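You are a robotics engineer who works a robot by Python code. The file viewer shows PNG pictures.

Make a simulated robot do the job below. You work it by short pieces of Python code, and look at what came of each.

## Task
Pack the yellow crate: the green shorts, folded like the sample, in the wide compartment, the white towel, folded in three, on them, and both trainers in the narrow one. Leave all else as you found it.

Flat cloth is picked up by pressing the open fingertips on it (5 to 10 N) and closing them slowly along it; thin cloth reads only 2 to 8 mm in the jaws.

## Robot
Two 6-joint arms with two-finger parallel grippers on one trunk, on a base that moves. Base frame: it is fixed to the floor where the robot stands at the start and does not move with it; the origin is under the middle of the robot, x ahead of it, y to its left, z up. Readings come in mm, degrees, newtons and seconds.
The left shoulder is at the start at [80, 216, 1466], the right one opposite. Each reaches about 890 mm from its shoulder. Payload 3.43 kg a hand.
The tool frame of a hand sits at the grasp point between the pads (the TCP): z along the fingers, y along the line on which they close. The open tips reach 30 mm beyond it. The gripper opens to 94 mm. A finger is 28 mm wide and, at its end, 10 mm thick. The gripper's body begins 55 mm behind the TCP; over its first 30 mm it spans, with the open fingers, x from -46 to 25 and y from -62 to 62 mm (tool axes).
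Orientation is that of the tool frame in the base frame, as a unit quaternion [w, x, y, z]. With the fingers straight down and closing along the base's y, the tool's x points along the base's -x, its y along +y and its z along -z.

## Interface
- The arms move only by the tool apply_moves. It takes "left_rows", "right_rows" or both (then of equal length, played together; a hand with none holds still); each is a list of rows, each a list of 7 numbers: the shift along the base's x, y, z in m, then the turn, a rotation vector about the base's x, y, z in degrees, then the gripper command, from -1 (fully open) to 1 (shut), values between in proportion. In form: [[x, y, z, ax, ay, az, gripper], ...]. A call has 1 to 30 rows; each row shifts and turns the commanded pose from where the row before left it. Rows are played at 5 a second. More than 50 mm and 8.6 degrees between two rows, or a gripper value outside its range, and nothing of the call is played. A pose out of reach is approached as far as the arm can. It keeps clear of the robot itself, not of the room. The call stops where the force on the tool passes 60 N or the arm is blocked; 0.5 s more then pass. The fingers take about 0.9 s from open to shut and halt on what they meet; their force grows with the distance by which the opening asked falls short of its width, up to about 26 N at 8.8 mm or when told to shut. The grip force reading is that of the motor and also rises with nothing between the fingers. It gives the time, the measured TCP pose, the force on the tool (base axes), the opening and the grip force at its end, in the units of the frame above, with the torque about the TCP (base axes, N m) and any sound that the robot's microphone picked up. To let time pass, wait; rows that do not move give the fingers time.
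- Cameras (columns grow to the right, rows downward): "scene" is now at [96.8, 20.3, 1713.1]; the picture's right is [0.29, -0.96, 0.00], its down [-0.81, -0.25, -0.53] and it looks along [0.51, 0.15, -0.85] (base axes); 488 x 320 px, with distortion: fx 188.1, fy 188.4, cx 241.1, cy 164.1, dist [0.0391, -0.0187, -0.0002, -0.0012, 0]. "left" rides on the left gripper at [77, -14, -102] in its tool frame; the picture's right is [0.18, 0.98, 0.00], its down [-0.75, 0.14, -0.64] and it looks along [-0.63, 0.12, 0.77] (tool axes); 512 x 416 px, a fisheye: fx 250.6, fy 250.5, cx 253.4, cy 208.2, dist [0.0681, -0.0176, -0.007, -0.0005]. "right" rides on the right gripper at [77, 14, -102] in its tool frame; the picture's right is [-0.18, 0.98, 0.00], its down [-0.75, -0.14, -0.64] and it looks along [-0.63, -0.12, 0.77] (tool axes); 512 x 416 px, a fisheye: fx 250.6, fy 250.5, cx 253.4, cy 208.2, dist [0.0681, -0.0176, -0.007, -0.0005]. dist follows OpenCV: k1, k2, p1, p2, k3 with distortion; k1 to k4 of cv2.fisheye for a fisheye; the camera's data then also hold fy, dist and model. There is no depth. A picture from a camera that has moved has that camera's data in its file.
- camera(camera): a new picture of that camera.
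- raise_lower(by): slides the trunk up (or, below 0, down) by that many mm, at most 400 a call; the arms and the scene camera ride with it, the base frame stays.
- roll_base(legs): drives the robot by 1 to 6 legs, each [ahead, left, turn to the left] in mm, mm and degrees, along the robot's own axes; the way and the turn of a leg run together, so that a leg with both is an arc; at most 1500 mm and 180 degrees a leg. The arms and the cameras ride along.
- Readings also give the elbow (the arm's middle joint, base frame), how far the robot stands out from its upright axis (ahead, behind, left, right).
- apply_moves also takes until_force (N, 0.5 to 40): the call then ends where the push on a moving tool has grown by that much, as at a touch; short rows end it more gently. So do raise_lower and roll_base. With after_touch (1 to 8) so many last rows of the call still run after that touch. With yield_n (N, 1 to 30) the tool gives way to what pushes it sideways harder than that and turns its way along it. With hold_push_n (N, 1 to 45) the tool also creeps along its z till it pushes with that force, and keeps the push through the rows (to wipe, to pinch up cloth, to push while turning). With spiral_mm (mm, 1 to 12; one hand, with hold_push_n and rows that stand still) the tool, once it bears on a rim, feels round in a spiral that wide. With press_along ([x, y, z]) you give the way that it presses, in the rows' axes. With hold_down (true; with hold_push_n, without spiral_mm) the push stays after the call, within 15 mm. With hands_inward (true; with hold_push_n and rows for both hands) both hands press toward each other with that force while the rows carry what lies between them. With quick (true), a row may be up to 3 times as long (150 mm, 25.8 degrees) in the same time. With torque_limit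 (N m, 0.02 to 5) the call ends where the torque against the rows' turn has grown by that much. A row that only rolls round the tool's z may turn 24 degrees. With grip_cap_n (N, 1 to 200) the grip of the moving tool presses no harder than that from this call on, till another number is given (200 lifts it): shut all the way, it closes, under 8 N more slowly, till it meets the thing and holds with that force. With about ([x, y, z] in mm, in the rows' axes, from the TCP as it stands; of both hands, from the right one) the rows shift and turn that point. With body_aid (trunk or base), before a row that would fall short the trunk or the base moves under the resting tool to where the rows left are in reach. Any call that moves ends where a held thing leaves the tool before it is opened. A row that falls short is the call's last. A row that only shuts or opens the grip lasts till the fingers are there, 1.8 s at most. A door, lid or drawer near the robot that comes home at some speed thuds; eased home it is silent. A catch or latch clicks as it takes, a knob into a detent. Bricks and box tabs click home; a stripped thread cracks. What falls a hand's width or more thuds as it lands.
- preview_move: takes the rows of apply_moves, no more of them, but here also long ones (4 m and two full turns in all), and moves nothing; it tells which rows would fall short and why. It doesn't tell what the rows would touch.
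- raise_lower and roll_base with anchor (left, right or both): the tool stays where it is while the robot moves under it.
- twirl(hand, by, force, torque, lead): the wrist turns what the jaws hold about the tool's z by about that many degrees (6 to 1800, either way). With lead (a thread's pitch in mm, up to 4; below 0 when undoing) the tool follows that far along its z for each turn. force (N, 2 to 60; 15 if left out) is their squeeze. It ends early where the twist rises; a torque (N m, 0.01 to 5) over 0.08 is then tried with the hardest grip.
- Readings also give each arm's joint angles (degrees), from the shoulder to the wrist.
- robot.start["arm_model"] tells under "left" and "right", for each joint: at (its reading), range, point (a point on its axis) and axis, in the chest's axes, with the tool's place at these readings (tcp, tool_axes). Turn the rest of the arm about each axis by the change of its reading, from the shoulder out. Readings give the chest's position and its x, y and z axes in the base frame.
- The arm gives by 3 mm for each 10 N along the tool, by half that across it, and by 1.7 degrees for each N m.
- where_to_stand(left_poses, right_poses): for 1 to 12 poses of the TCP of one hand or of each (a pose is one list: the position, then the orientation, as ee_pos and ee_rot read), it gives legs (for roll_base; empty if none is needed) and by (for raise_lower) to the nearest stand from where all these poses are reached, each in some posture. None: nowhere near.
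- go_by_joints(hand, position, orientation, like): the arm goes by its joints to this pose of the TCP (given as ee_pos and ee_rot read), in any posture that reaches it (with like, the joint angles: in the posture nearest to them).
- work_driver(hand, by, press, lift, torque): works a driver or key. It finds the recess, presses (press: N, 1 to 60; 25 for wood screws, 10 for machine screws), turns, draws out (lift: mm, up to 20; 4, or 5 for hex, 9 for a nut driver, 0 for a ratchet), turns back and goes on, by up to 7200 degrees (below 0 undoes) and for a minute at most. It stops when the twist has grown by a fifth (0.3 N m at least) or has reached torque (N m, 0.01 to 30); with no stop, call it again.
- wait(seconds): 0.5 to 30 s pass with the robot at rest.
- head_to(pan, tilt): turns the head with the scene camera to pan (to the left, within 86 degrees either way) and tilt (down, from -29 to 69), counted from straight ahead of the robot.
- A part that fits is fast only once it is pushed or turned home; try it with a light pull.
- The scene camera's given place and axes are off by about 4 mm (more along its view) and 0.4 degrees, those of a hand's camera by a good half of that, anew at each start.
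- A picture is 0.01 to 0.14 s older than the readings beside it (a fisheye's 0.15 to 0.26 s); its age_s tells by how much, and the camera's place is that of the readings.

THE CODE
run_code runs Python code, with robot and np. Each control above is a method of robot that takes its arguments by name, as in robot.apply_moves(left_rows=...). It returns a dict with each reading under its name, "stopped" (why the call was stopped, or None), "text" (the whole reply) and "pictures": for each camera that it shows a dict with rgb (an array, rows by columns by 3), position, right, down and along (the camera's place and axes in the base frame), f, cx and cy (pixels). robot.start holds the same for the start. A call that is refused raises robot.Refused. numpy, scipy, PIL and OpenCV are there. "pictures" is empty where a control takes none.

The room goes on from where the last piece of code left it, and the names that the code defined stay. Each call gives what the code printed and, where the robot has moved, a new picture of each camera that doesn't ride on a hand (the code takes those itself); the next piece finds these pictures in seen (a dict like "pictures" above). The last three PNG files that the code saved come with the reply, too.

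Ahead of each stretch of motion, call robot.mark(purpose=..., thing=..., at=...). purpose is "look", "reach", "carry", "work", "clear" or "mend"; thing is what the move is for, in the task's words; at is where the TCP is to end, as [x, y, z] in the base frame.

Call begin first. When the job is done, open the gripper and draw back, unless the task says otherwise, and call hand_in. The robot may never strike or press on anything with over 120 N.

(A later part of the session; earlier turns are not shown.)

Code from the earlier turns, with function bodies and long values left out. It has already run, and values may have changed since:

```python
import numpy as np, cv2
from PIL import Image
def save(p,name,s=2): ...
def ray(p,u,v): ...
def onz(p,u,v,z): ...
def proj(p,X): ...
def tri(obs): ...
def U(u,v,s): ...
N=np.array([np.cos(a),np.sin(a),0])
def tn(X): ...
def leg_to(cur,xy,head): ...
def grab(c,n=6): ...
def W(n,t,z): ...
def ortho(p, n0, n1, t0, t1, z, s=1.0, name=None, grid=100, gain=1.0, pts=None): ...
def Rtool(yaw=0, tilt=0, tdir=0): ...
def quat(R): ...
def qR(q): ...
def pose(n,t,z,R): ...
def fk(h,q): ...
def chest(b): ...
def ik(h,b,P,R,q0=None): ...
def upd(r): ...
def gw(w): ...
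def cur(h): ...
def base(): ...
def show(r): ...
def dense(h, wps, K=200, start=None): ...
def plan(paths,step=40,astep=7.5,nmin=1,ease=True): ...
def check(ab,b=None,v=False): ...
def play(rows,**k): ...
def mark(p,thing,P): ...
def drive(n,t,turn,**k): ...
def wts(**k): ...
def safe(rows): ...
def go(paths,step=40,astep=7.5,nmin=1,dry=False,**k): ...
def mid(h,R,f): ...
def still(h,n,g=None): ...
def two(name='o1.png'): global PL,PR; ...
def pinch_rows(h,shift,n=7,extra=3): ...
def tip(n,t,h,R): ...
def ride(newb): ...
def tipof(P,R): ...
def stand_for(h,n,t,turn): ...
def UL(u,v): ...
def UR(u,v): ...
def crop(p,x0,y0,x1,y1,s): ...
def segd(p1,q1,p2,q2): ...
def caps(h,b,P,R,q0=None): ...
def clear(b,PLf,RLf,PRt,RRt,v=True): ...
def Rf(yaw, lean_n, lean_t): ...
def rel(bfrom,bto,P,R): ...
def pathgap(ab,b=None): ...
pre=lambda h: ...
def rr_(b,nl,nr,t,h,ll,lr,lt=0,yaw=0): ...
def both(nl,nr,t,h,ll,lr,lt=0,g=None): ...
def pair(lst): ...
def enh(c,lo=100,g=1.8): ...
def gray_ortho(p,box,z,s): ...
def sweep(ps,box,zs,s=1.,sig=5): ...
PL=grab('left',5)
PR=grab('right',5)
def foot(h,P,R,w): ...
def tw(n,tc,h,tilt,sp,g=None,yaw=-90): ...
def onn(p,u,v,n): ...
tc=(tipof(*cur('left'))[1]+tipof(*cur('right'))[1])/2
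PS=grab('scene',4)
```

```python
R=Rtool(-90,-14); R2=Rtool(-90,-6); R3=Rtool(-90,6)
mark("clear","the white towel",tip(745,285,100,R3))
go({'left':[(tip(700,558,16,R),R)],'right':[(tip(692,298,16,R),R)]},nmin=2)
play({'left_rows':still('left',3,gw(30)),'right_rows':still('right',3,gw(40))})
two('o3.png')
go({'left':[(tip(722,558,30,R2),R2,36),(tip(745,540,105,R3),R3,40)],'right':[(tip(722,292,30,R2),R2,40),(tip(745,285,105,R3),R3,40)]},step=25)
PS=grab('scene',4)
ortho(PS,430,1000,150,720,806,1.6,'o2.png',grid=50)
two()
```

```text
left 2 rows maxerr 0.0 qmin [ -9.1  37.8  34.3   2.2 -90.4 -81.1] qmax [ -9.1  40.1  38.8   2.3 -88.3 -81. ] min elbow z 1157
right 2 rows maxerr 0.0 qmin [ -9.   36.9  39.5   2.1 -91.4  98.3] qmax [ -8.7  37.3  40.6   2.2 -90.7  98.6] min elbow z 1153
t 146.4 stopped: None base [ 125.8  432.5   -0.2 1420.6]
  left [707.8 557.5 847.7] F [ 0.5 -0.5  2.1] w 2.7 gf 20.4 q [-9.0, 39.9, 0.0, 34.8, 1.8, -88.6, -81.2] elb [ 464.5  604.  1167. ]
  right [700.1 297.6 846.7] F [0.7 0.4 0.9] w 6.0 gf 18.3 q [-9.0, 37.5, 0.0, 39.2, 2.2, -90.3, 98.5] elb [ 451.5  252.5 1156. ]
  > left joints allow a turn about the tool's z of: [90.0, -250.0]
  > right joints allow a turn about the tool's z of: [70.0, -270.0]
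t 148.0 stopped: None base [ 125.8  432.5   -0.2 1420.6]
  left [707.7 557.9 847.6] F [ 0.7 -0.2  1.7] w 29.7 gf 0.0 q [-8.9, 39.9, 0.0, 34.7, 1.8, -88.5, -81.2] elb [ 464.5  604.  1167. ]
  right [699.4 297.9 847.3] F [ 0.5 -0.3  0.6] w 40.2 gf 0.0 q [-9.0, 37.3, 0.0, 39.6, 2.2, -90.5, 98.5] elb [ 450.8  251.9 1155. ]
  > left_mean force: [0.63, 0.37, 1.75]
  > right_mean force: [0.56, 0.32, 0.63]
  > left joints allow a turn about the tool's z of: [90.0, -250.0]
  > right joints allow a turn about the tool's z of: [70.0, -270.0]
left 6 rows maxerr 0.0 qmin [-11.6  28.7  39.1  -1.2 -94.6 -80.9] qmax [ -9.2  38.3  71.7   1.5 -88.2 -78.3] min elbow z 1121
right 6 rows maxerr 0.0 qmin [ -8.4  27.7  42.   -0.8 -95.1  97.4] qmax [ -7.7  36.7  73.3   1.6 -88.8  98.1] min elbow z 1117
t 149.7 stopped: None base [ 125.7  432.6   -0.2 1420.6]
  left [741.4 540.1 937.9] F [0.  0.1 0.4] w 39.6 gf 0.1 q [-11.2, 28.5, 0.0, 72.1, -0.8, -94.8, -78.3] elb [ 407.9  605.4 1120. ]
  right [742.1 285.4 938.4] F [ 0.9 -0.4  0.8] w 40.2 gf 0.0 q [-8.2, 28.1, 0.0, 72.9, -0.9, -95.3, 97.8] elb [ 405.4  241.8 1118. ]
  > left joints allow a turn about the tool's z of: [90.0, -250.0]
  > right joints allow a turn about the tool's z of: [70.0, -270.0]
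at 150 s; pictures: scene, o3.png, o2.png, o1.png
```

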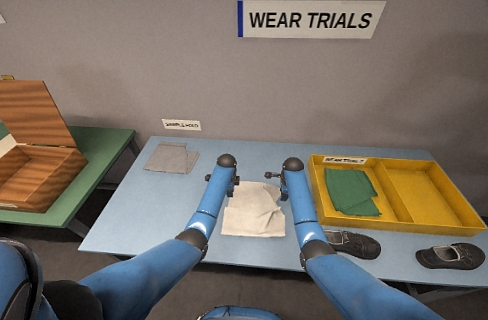

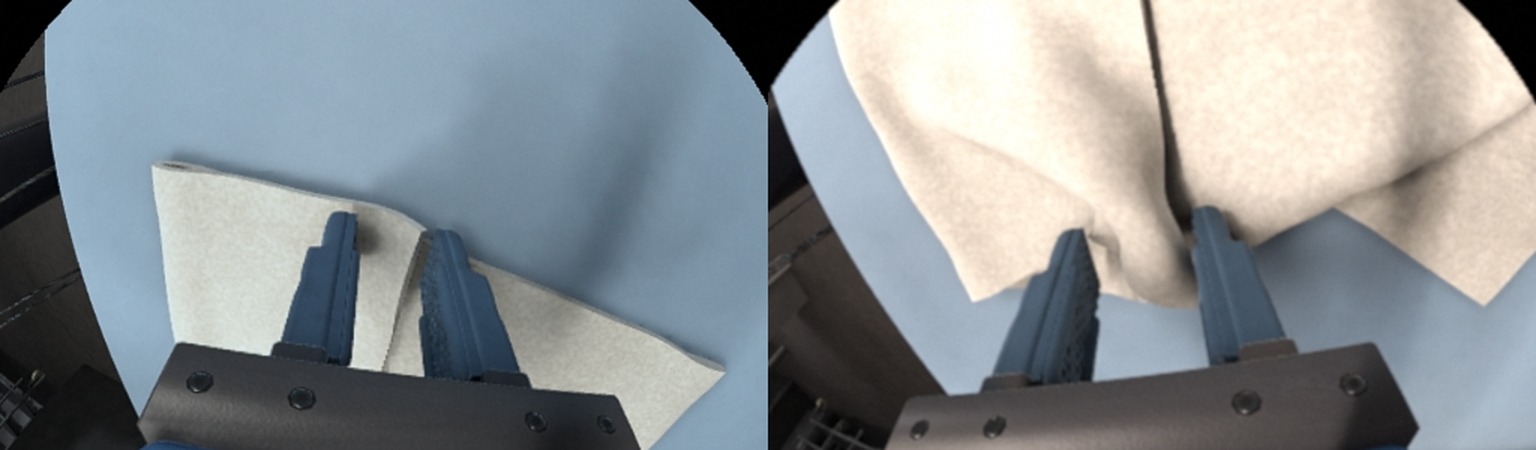

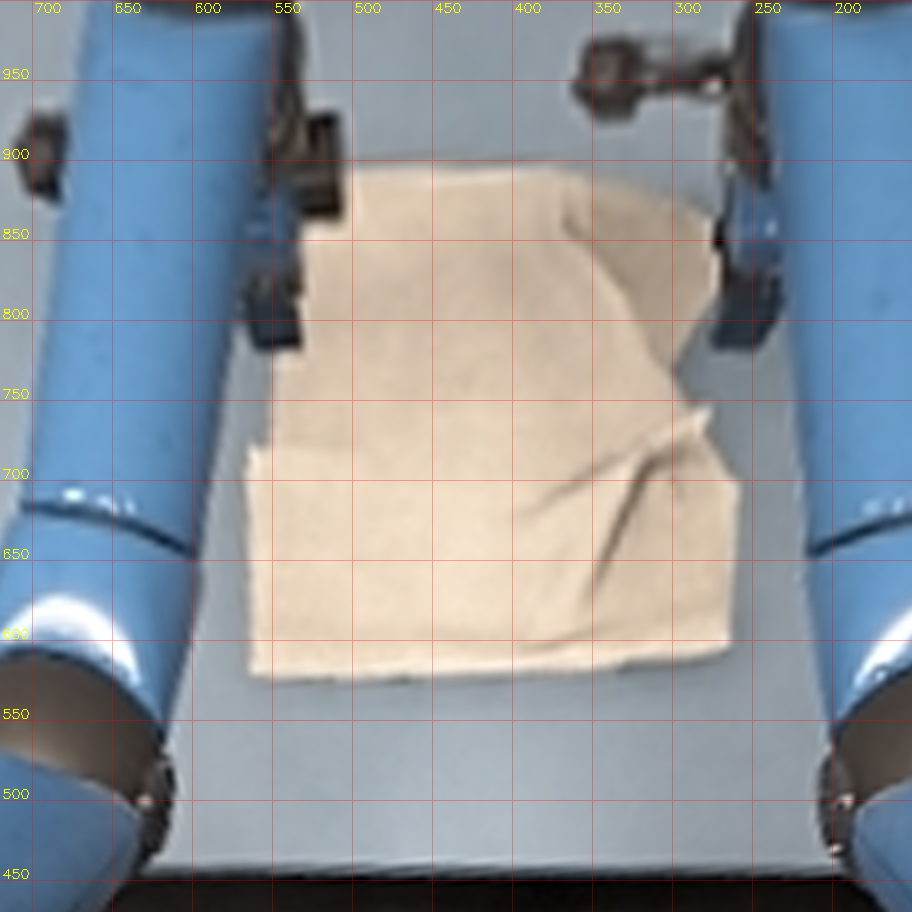

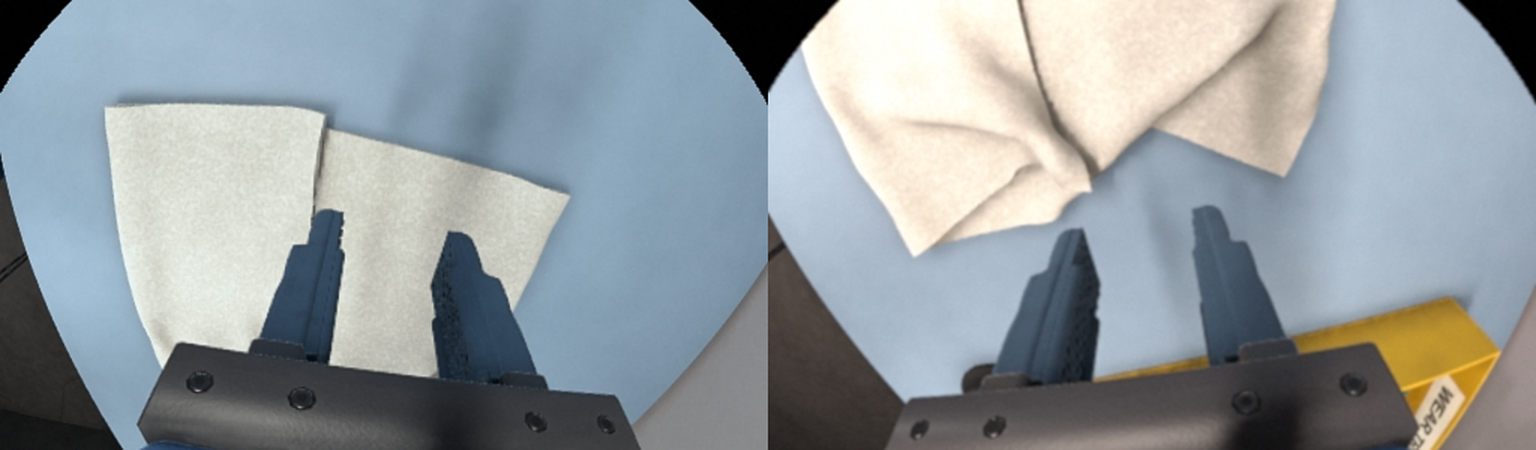

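```python
mark("reach","the white towel",tip(862,285,55,R3))
drive(245,425,0)
show(robot.raise_lower(by=-50))
PL=grab('left',4);PR=grab('right',4)
im1=ortho(PL,700,940,440,620,806,3,grid=25,pts=[tipof(*cur('left'))])
im2=ortho(PR,700,940,220,400,806,3,grid=25,pts=[tipof(*cur('right'))])
Image.fromarray(enh(np.hstack([im1,im2]),70,1.4)).save('o2.png')
two()
```

```text
t 152.0 stopped: None base [ 247.9  422.9   -0.4 1420.6]
  left [861.8 533.  937.1] F [-0.3 -0.3 -0.1] w 39.6 gf 0.0 q [-11.2, 28.5, 0.0, 72.0, -0.8, -94.8, -78.3] elb [ 527.1  597.1 1120. ]
  right [862.6 277.9 937.5] F [0.3 0.4 0.4] w 40.2 gf 0.1 q [-8.1, 28.1, 0.0, 72.8, -0.9, -95.3, 97.8] elb [ 525.3  234.2 1119. ]
t 153.2 stopped: None base [ 247.8  423.    -0.4 1370.9]
  left [860.4 532.9 888.3] F [0.2 0.6 1. ] w 39.6 gf 0.1 q [-11.2, 28.5, 0.0, 72.1, -0.8, -94.9, -78.3] elb [ 527.1  597.1 1070. ]
  right [861.5 278.1 888.3] F [ 0.3 -0.4  1.2] w 40.2 gf 0.1 q [-8.1, 28.1, 0.0, 72.8, -0.9, -95.3, 97.8] elb [ 525.3  234.2 1069. ]
at 153 s; pictures: scene, o2.png, o1.png
```

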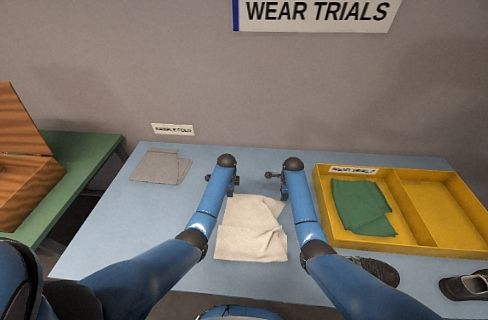

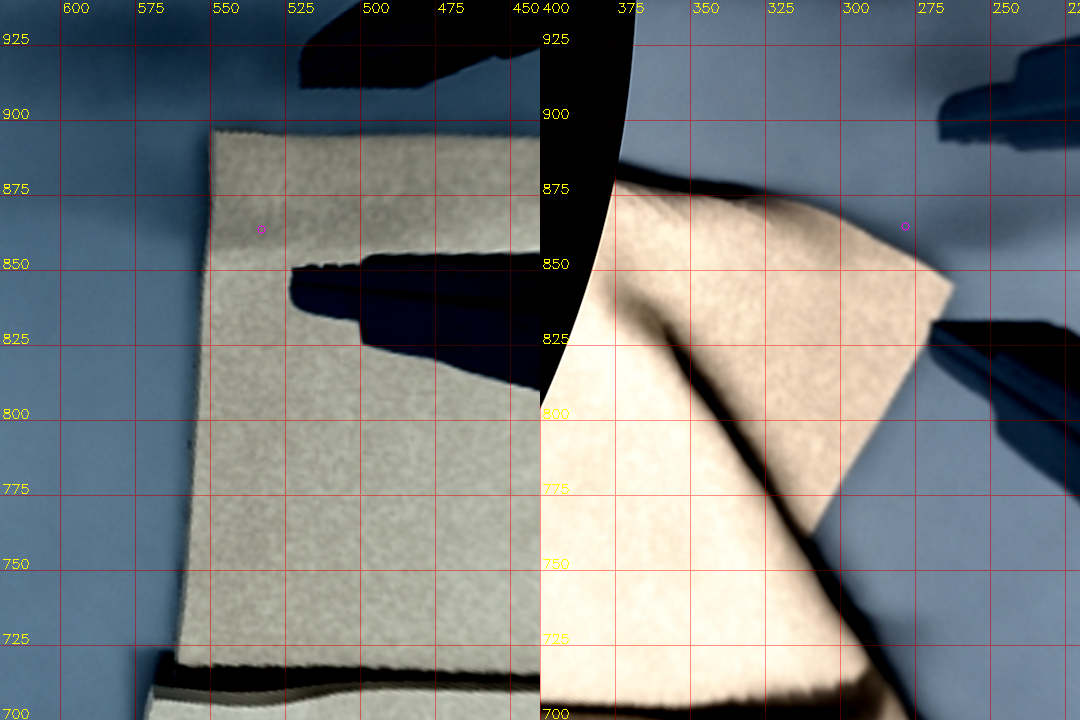

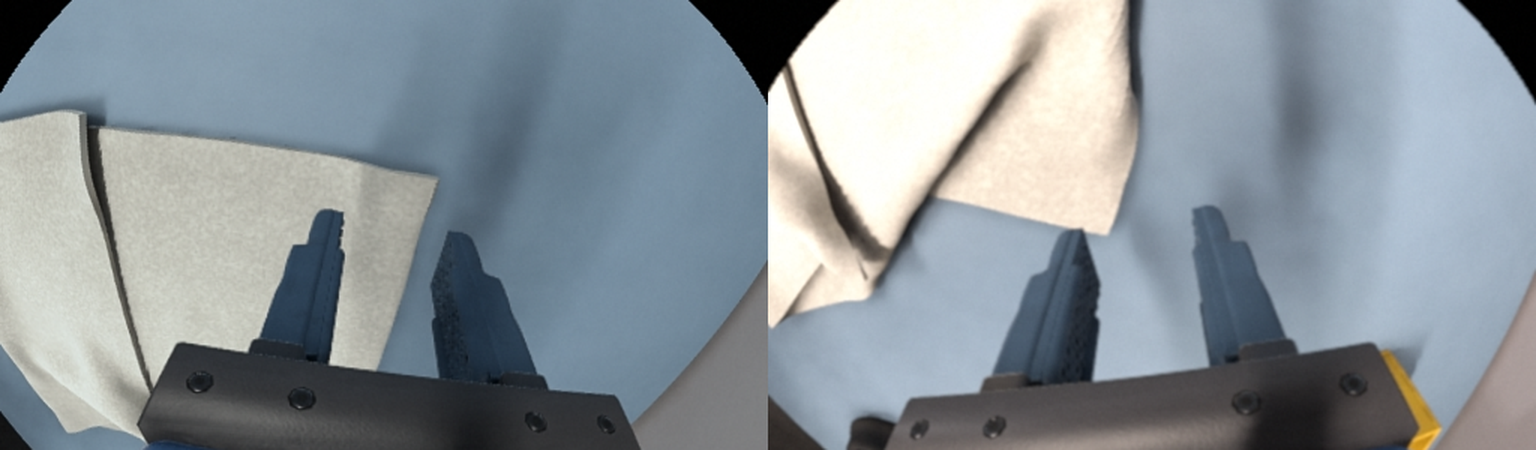

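```python
Rl=Rtool(-90,0);Rr=Rtool(-119,0)
mark("reach","the white towel",tip(840,286,0,Rr))
go({'left':[(tip(879,530,28,Rl),Rl,40),(tip(879,530,3,Rl),Rl,40)],'right':[(tip(841,286,28,Rr),Rr,40),(tip(840,286,3,Rr),Rr,40)]},step=20)
r=play({'left_rows':still('left',6),'right_rows':still('right',6)},hold_push_n=7)
two('o2.png')
if min(r['left_ft_force'][2],r['right_ft_force'][2])>4.5:
    mark("work","the white towel",tip(828,293,0,Rr))
    r=play({'left_rows':pinch_rows('left',-Rl[:,1]*14,7,4),'right_rows':pinch_rows('right',-Rr[:,1]*14,7,4)},hold_push_n=7)
    two()
```

```text
left 7 rows maxerr 0.0 qmin [-11.   29.1  48.6  -0.7 -95.1 -78.9] qmax [-10.7  36.8  71.1  -0.  -85.4 -78.3] min elbow z 1072
right 7 rows maxerr 0.0 qmin [ -9.2  27.1  64.1  -0.9 -97.4 101.5] qmax [ -8.6  27.7  73.6   0.  -91.9 127.8] min elbow z 1066
t 155.1 stopped: None base [ 247.8  423.    -0.4 1371. ]
  left [879.2 530.3 836.6] F [ 1.6 -0.3  3.6] w 39.6 gf 0.1 q [-10.9, 37.7, 0.0, 47.1, -0.2, -84.9, -79.0] elb [ 571.9  589.5 1107. ]
  right [839.9 285.8 836.3] F [ 0.1 -1.1  2.2] w 40.2 gf 0.0 q [-8.9, 28.1, 0.0, 63.7, 0.0, -91.8, 127.8] elb [ 524.9  237.8 1069. ]
  > left joints allow a turn about the tool's z of: [90.0, -250.0]
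  > right joints allow a turn about the tool's z of: [40.0, -300.0]
t 156.6 stopped: None base [ 247.8  423.    -0.4 1371. ]
  left [879.5 530.2 835.3] F [1.  0.6 6.7] w 39.6 gf 0.0 q [-10.8, 38.2, 0.0, 45.9, -0.2, -84.3, -79.1] elb [ 574.7  589.3 1109. ]
  right [839.9 285.9 833.8] F [ 0.4 -1.6  6.1] w 40.2 gf 0.0 q [-8.9, 28.3, 0.0, 62.8, 0.1, -91.1, 127.7] elb [ 526.3  237.7 1070. ]
  > left_mean force: [0.23, 1.03, 5.84]
  > right_mean force: [1.37, -0.59, 4.71]
  > left joints allow a turn about the tool's z of: [90.0, -250.0]
  > right joints allow a turn about the tool's z of: [40.0, -300.0]
t 159.0 stopped: None base [ 247.8  423.    -0.4 1370.9]
  left [866.7 529.8 834.8] F [ 1.8 -0.1  6.8] w 9.0 gf 8.0 q [-11.1, 34.7, 0.0, 52.0, 0.0, -86.7, -78.9] elb [ 557.9  592.  1094. ]
  right [828.1 293.1 833.5] F [ 1.5 -1.4  6.7] w 7.5 gf 4.7 q [-9.9, 26.0, 0.0, 66.4, 0.1, -92.2, 128.7] elb [ 513.6  238.6 1062. ]
  > left_mean force: [1.48, 1.48, 6.72]
  > right_mean force: [2.2, 0.24, 6.9]
  > left joints allow a turn about the tool's z of: [90.0, -250.0]
  > right joints allow a turn about the tool's z of: [40.0, -300.0]
at 159 s; pictures: scene, o2.png, o1.png
```

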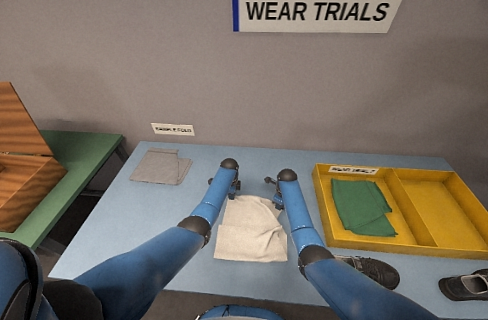

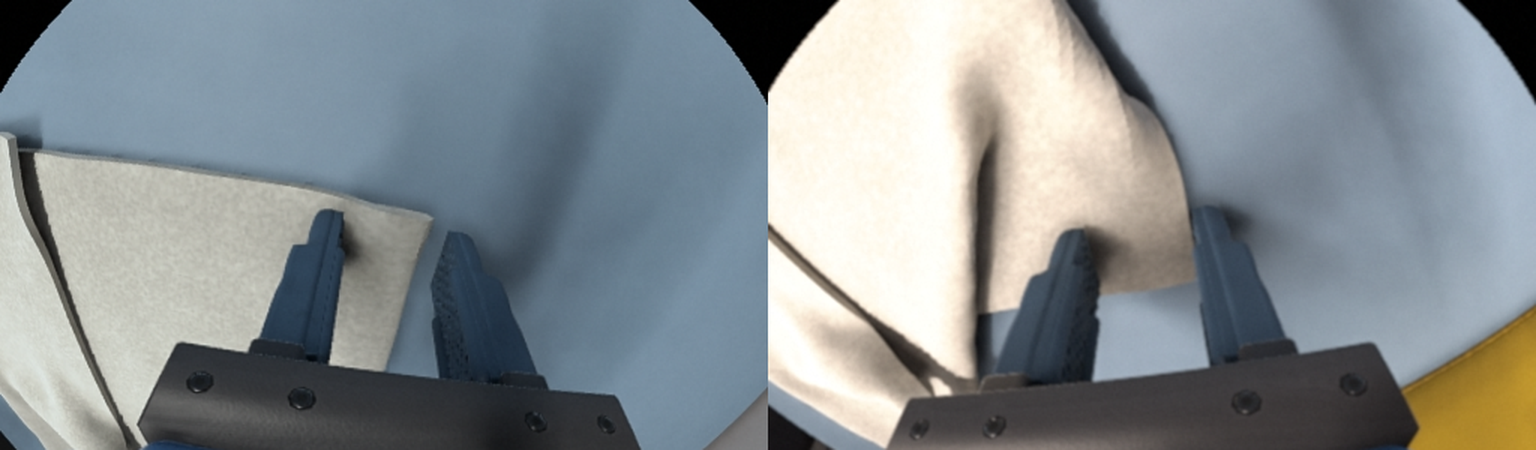

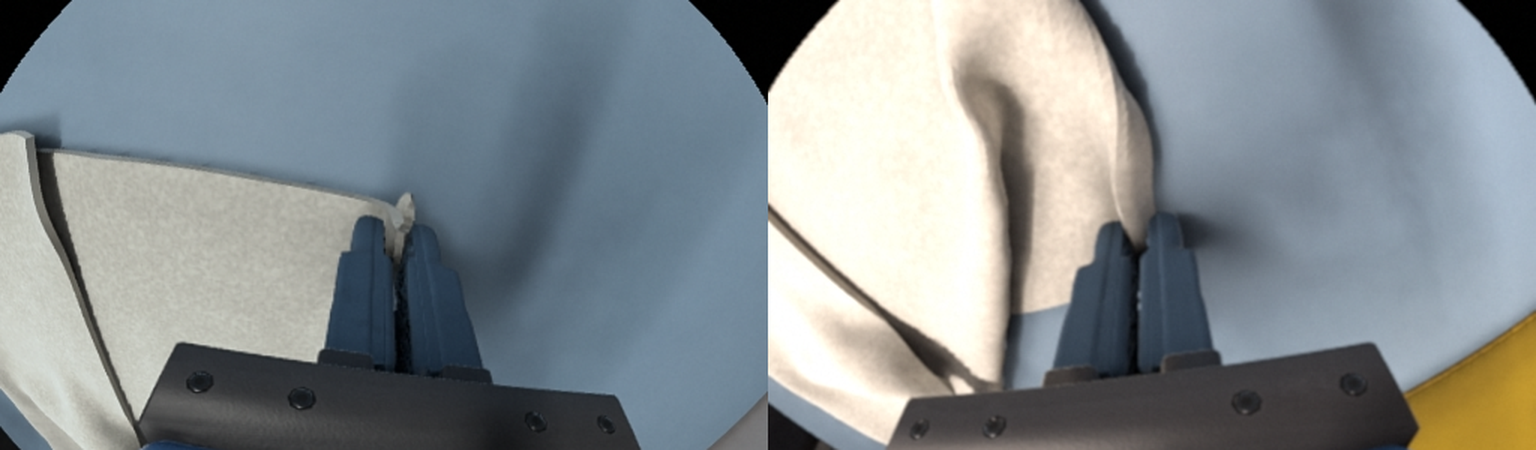

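```python
R=Rtool(-90,0)
mark("work","the white towel",tip(860,271,32,R))
go({'left':[(tip(863,531,16,R),R),(tip(860,533,32,R),R)],'right':[(tip(843,282,18,mid('right',R,.5)),mid('right',R,.5)),(tip(862,273,32,R),R)]},step=15,astep=6)
PS=grab('scene',4)
ortho(PS,500,1000,180,680,806,1.8,'o2.png',grid=50)
two()
```

```text
left 6 rows maxerr 0.0 qmin [-11.   31.7  54.7  -0.  -94.5 -78.8] qmax [-10.8  33.5  62.8  -0.  -88.2 -78.7] min elbow z 1082
right 6 rows maxerr 0.0 qmin [ -9.7  26.   63.2   0.  -94.7  97. ] qmax [ -7.4  31.4  67.3   0.2 -93.1 125.1] min elbow z 1061
t 160.6 stopped: None base [ 247.8  423.    -0.4 1370.9]
  left [858.8 533.1 861.4] F [ 0.5 -3.4 -0.6] w 8.7 gf 7.1 q [-10.8, 32.1, 0.0, 61.4, 0.2, -93.6, -78.7] elb [ 546.1  595.  1084. ]
  right [861.4 273.5 861.5] F [-0.8  4.1  0.4] w 6.6 gf 3.0 q [-7.5, 31.8, 0.0, 61.9, -0.4, -94.0, 97.2] elb [ 544.5  234.9 1083. ]
  > left joints allow a turn about the tool's z of: [90.0, -250.0]
  > right joints allow a turn about the tool's z of: [70.0, -270.0]
at 161 s; pictures: scene, o2.png, o1.png
```

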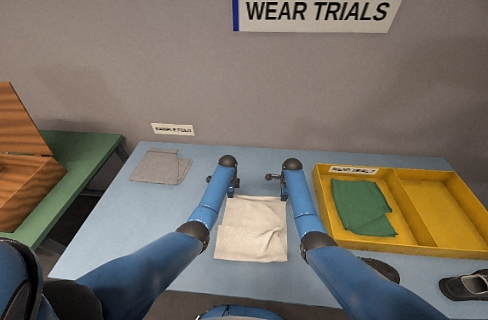

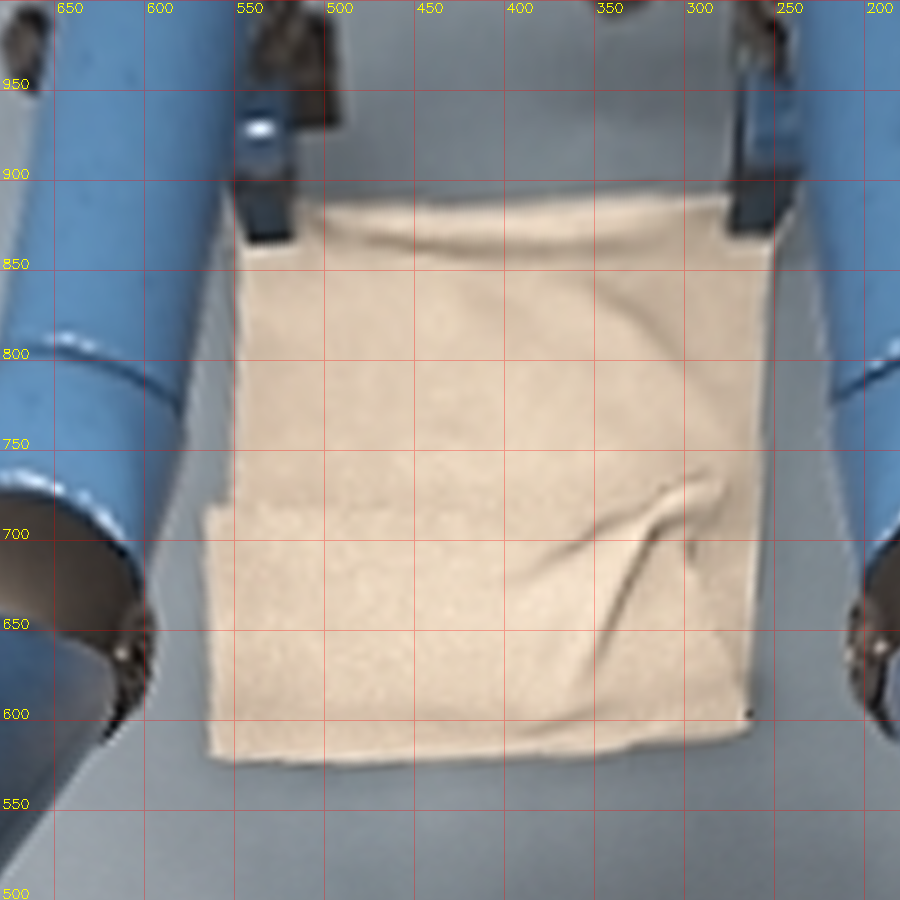

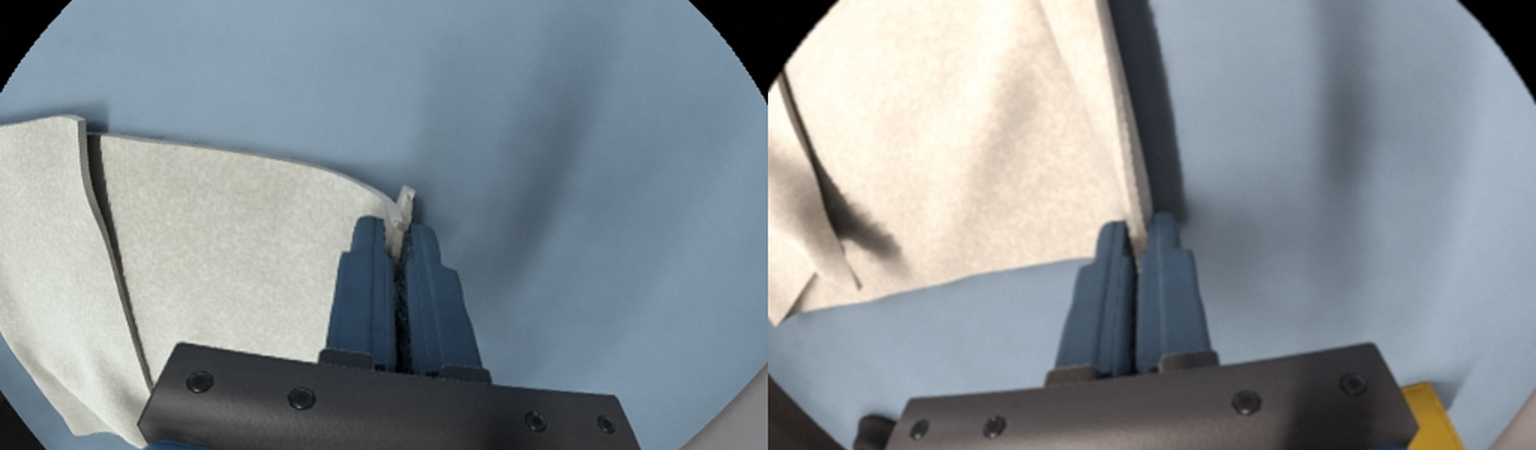

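```python
def tw2(nl,nr,tl,tr,h,tilt,g=None):
    R=Rtool(-90,tilt); return (tip(nl,tl,h,R),R,g),(tip(nr,tr,h,R),R,g)
mark("work","the white towel",tip(616,289,22,Rtool(-90,32)))
go(pair([tw2(822,824,533,279,82,10),tw2(735,738,538,284,116,22),tw2(650,655,542,288,82,30),tw2(610,616,544,289,22,32)]),step=22,astep=6)
PS=grab('scene',4)
ortho(PS,500,1000,180,680,812,1.8,'o2.png',grid=50)
two()
```

```text
left 17 rows maxerr 0.0 qmin [ -30.6  -27.9   68.3  -17.1 -101.7  -78.4] qmax [-11.   29.2 129.1  -0.2 -67.7 -56.3] min elbow z 1007
right 17 rows maxerr 0.0 qmin [ -26.8  -27.6   68.5  -14.9 -101.5   97.5] qmax [ -7.9  29.  128.9  -0.5 -66.6 118.9] min elbow z 1007
t 164.5 stopped: None base [ 247.8  423.    -0.4 1371. ]
  left [593.5 544.5 851. ] F [ 1.3 -0.9 -0.3] w 8.4 gf 5.8 q [-30.1, -27.6, 0.0, 122.9, -16.7, -67.8, -57.2] elb [ 209.1  706.1 1033. ]
  right [599.9 288.5 850.4] F [0.5 2.5 2.6] w 4.2 gf 26.3 q [-26.2, -27.3, 0.0, 122.6, -14.5, -66.6, 118.3] elb [ 204.   147.8 1032. ]
  > left joints allow a turn about the tool's z of: [110.0, -230.0]
  > right joints allow a turn about the tool's z of: [50.0, -290.0]
at 164 s; pictures: scene, o2.png, o1.png
```

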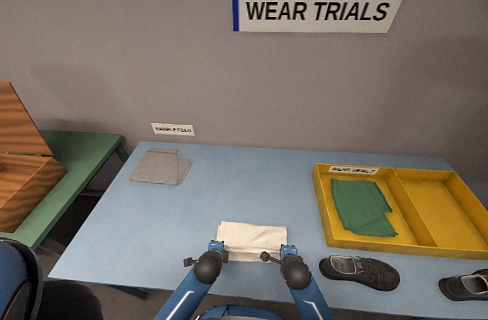

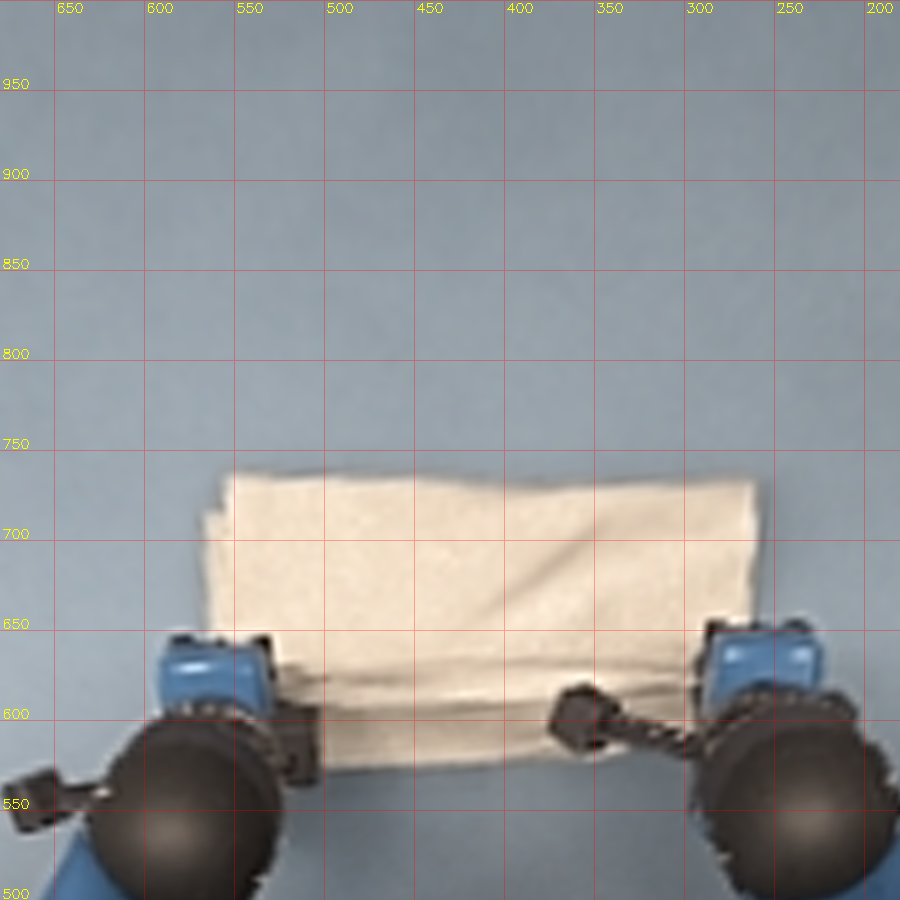

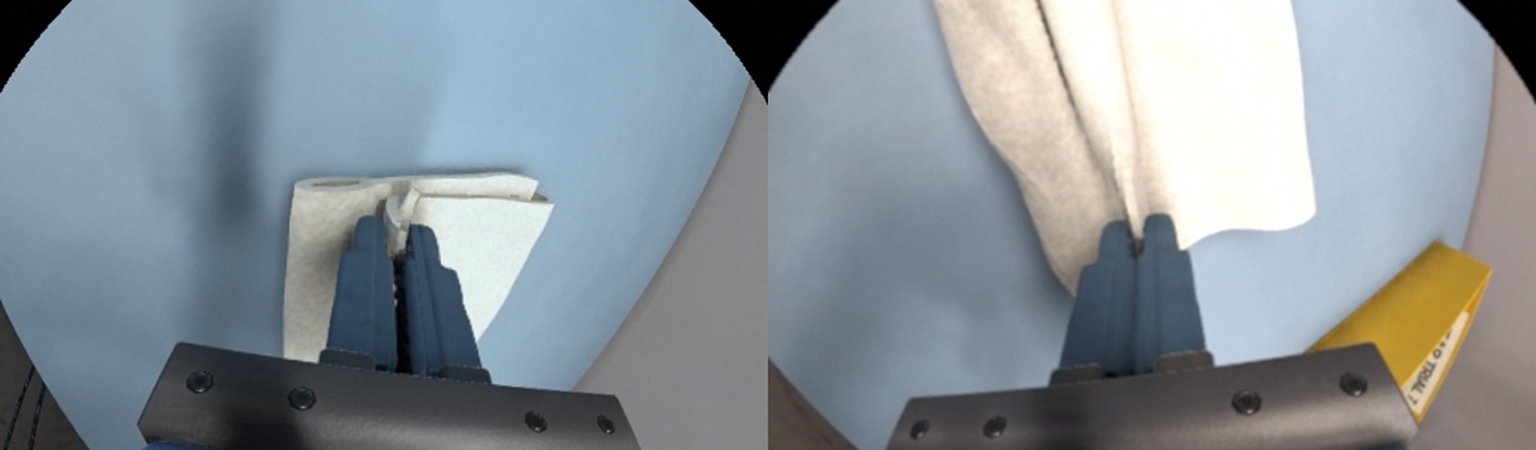

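```python
mark("clear","the white towel",tip(590,289,90,Rtool(-90,12)))
play({'left_rows':still('left',3,gw(28)),'right_rows':still('right',3,gw(28))})
go(pair([tw2(590,596,544,289,20,22,28),tw2(562,568,544,289,24,14,28),tw2(580,584,544,289,90,12,44)]),step=20,astep=6)
PS=grab('scene',4)
ortho(PS,500,900,180,680,812,1.8,'o2.png',grid=50)
two()
```

```text
t 170.0 stopped: None base [ 247.8  423.    -0.4 1370.9]
  left [593.4 545.  850.9] F [ 0.7  0.4 -1.5] w 28.2 gf 0.0 q [-30.2, -27.6, 0.0, 122.9, -16.9, -68.0, -57.2] elb [ 209.1  706.1 1033. ]
  right [600.  288.5 850.2] F [0.5 1.5 1.7] w 28.2 gf 0.1 q [-26.1, -27.3, 0.0, 122.6, -14.5, -66.6, 118.2] elb [ 203.3  148.5 1032. ]
  > left_mean force: [0.31, 0.81, -1.35]
  > right_mean force: [-0.83, 1.42, 1.74]
  > left joints allow a turn about the tool's z of: [110.0, -230.0]
  > right joints allow a turn about the tool's z of: [50.0, -290.0]
left 8 rows maxerr 0.0 qmin [ -29.6  -27.1  123.5  -14.8 -105.3  -66.9] qmax [-24.5 -18.2 134.5  -5.2 -71.5 -58.6] min elbow z 1015
right 8 rows maxerr 0.0 qmin [ -25.9  -26.7  123.1  -12.7 -105.1  109.9] qmax [-21.9 -17.9 134.3  -4.5 -70.3 117. ] min elbow z 1015
t 172.1 stopped: None base [ 247.8  423.    -0.4 1370.9]
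  left [574.9 543.8 921.9] F [-0.4  0.2 -0.1] w 42.3 gf 0.0 q [-24.2, -17.7, 0.0, 134.1, -5.0, -105.2, -67.4] elb [ 258.1  669.1 1015. ]
  right [577.8 288.8 923.1] F [ 1.  -0.4  0.9] w 42.3 gf 0.1 q [-21.6, -17.8, 0.0, 134.4, -4.6, -105.0, 109.7] elb [ 253.8  178.8 1015. ]
  > left joints allow a turn about the tool's z of: [100.0, -240.0]
  > right joints allow a turn about the tool's z of: [60.0, -280.0]
at 172 s; pictures: scene, o2.png, o1.png
```

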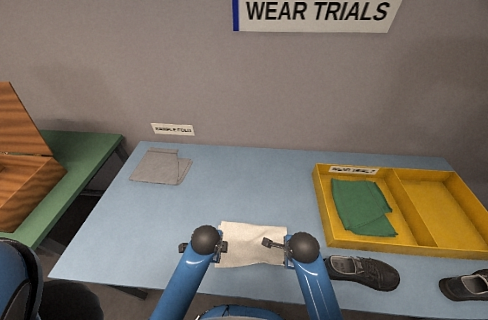

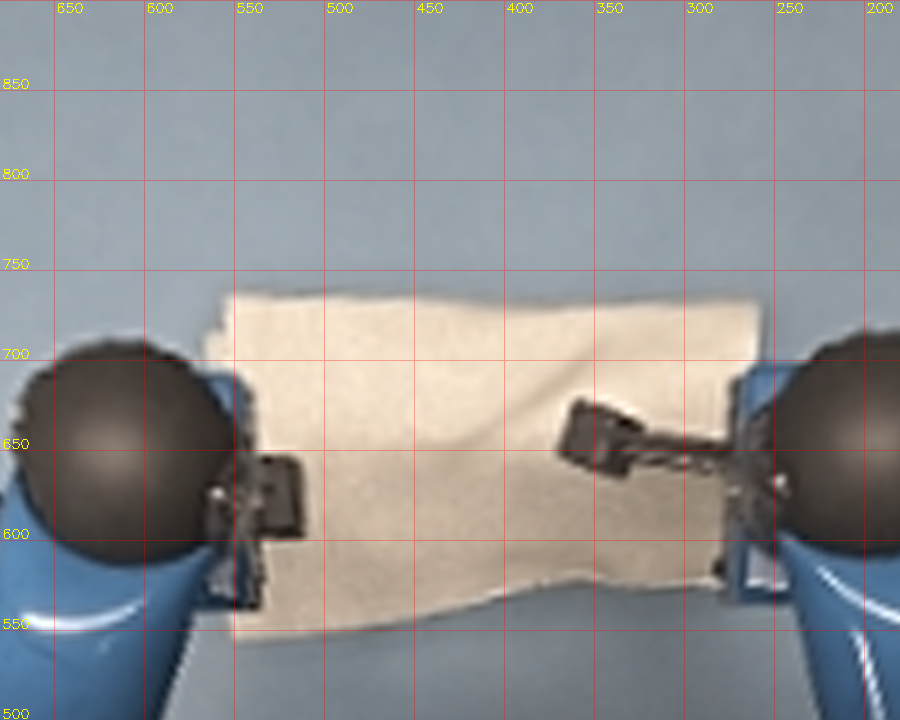

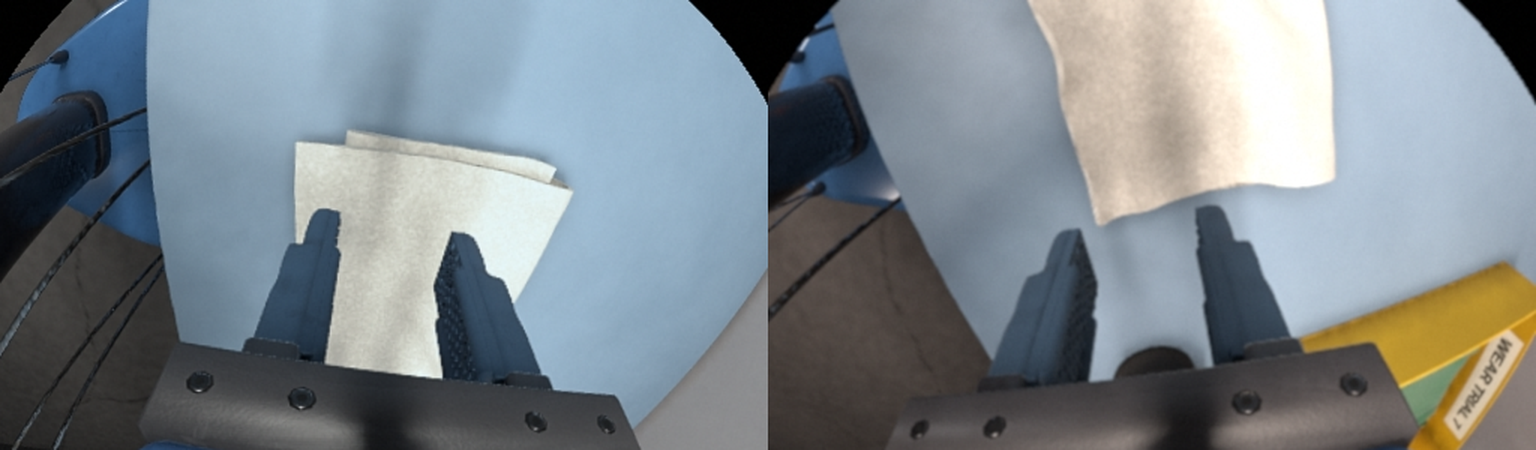

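```python
PL=grab('left',6);PR=grab('right',6)
Image.fromarray(np.hstack([enh(crop(PL,180,60,400,200,4),100,1.7),enh(crop(PR,160,0,390,175,4),130,2.0)[140:]])).save('a.png')
im1=ortho(PL,510,780,380,600,815,3,grid=25)
im2=ortho(PR,510,780,230,450,815,3,grid=25)
Image.fromarray(enh(np.hstack([im1,im2]),90,1.55)).save('o2.png')
Image.fromarray(enh(crop(PR,160,0,390,175,6),130,2.0)).save('b.png')
```

```text
at 172 s; pictures: a.png, o2.png, b.png
```

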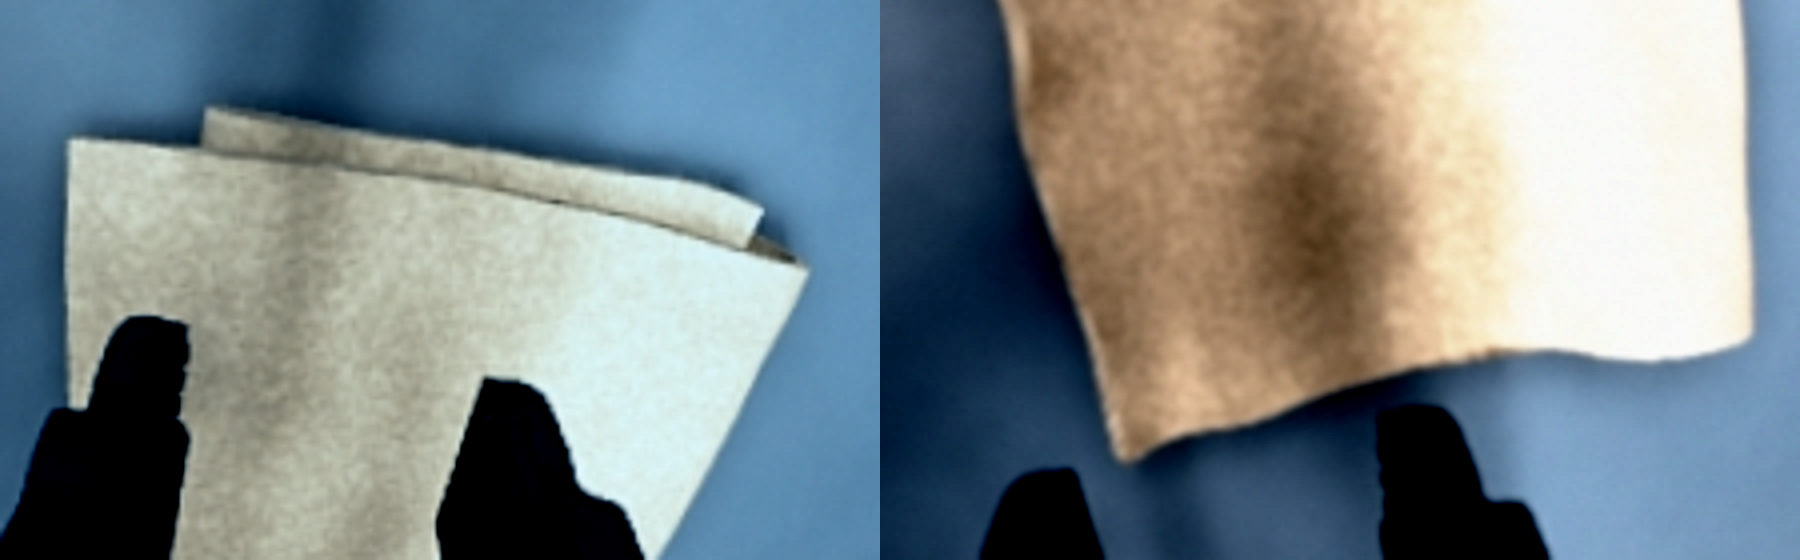

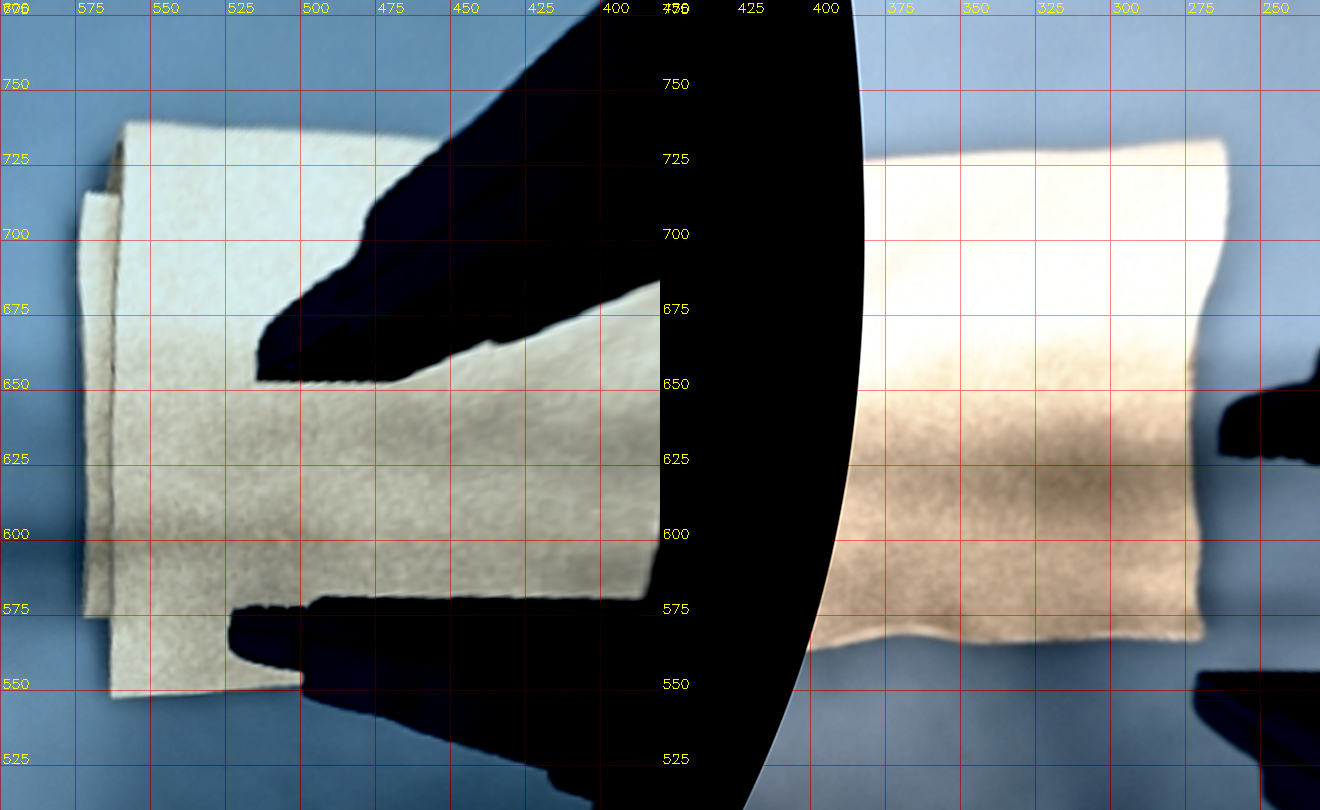

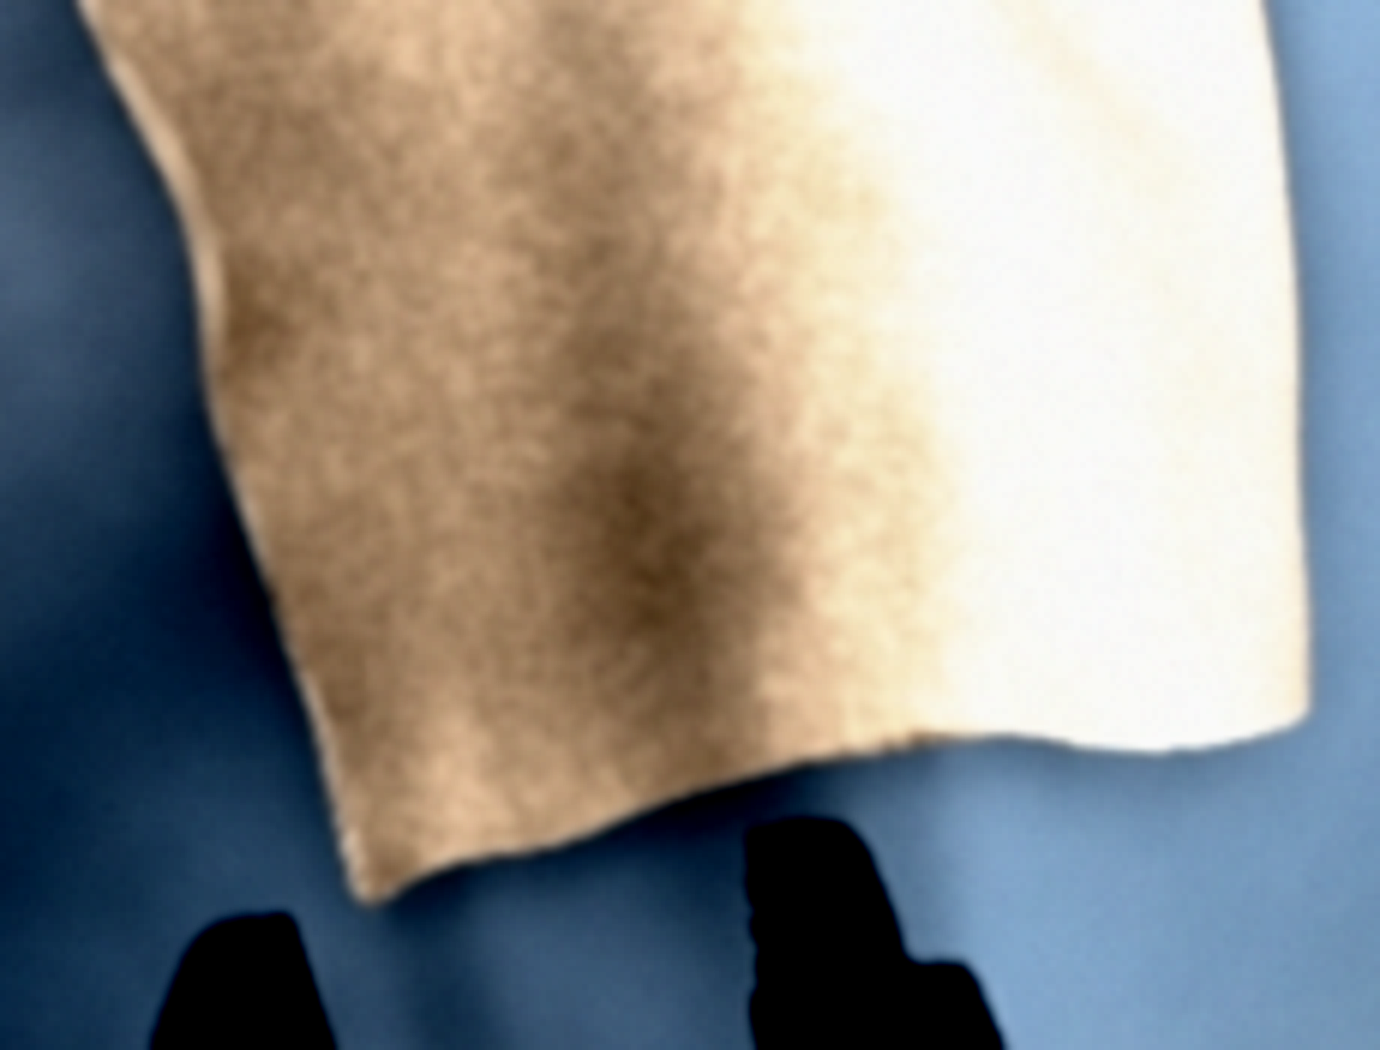

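```python
R=Rtool(-90,8)
mark("reach","the white towel",tip(590,297,4,R))
go({'left':[(tip(575,537,40,R),R,62),(tip(575,536,11,R),R,62)],'right':[(tip(590,295,40,R),R,60),(tip(590,297,11,R),R,60)]},step=22)
r=play({'left_rows':still('left',9),'right_rows':still('right',9)},hold_push_n=8,press_along=[0,0,-1])
two()
```

```text
left 5 rows maxerr 0.0 qmin [ -25.2  -18.8  120.9   -4.7 -104.1  -66.5] qmax [-24.7 -18.2 132.6  -3.5 -94.9 -65. ] min elbow z 1015
right 5 rows maxerr 0.0 qmin [ -21.7  -17.6  119.5   -4.2 -104.   109.9] qmax [-21.3 -16.3 132.2  -2.9 -95.1 110.9] min elbow z 1013
t 173.5 stopped: None base [ 247.8  423.    -0.4 1370.9]
  left [570.4 536.5 844. ] F [0.8 0.6 0.6] w 62.4 gf 0.1 q [-25.0, -18.3, 0.0, 120.7, -3.5, -95.2, -65.3] elb [ 254.7  671.5 1015. ]
  right [585.1 296.6 843.1] F [0.2 0.2 1.4] w 60.3 gf 0.1 q [-21.3, -16.6, 0.0, 119.2, -2.8, -95.4, 110.6] elb [ 261.2  182.5 1013. ]
  > left joints allow a turn about the tool's z of: [100.0, -230.0]
  > right joints allow a turn about the tool's z of: [60.0, -280.0]
t 175.4 stopped: None base [ 247.8  423.    -0.4 1371.1]
  left [570.2 536.5 835.5] F [ 1.   1.5 10.5] w 62.4 gf 0.3 q [-25.0, -18.5, 0.0, 119.2, -3.5, -93.4, -65.2] elb [ 253.3  671.6 1016. ]
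  right [585.  296.5 835.3] F [0.7 0.2 5.8] w 60.6 gf 0.0 q [-21.3, -16.7, 0.0, 117.8, -2.8, -93.7, 110.6] elb [ 259.   181.9 1014. ]
  > left_mean force: [0.18, 1.36, 3.86]
  > right_mean force: [0.1, 0.16, 3.13]
  > left joints allow a turn about the tool's z of: [100.0, -230.0]
  > right joints allow a turn about the tool's z of: [60.0, -280.0]
at 175 s; pictures: scene, o1.png
```

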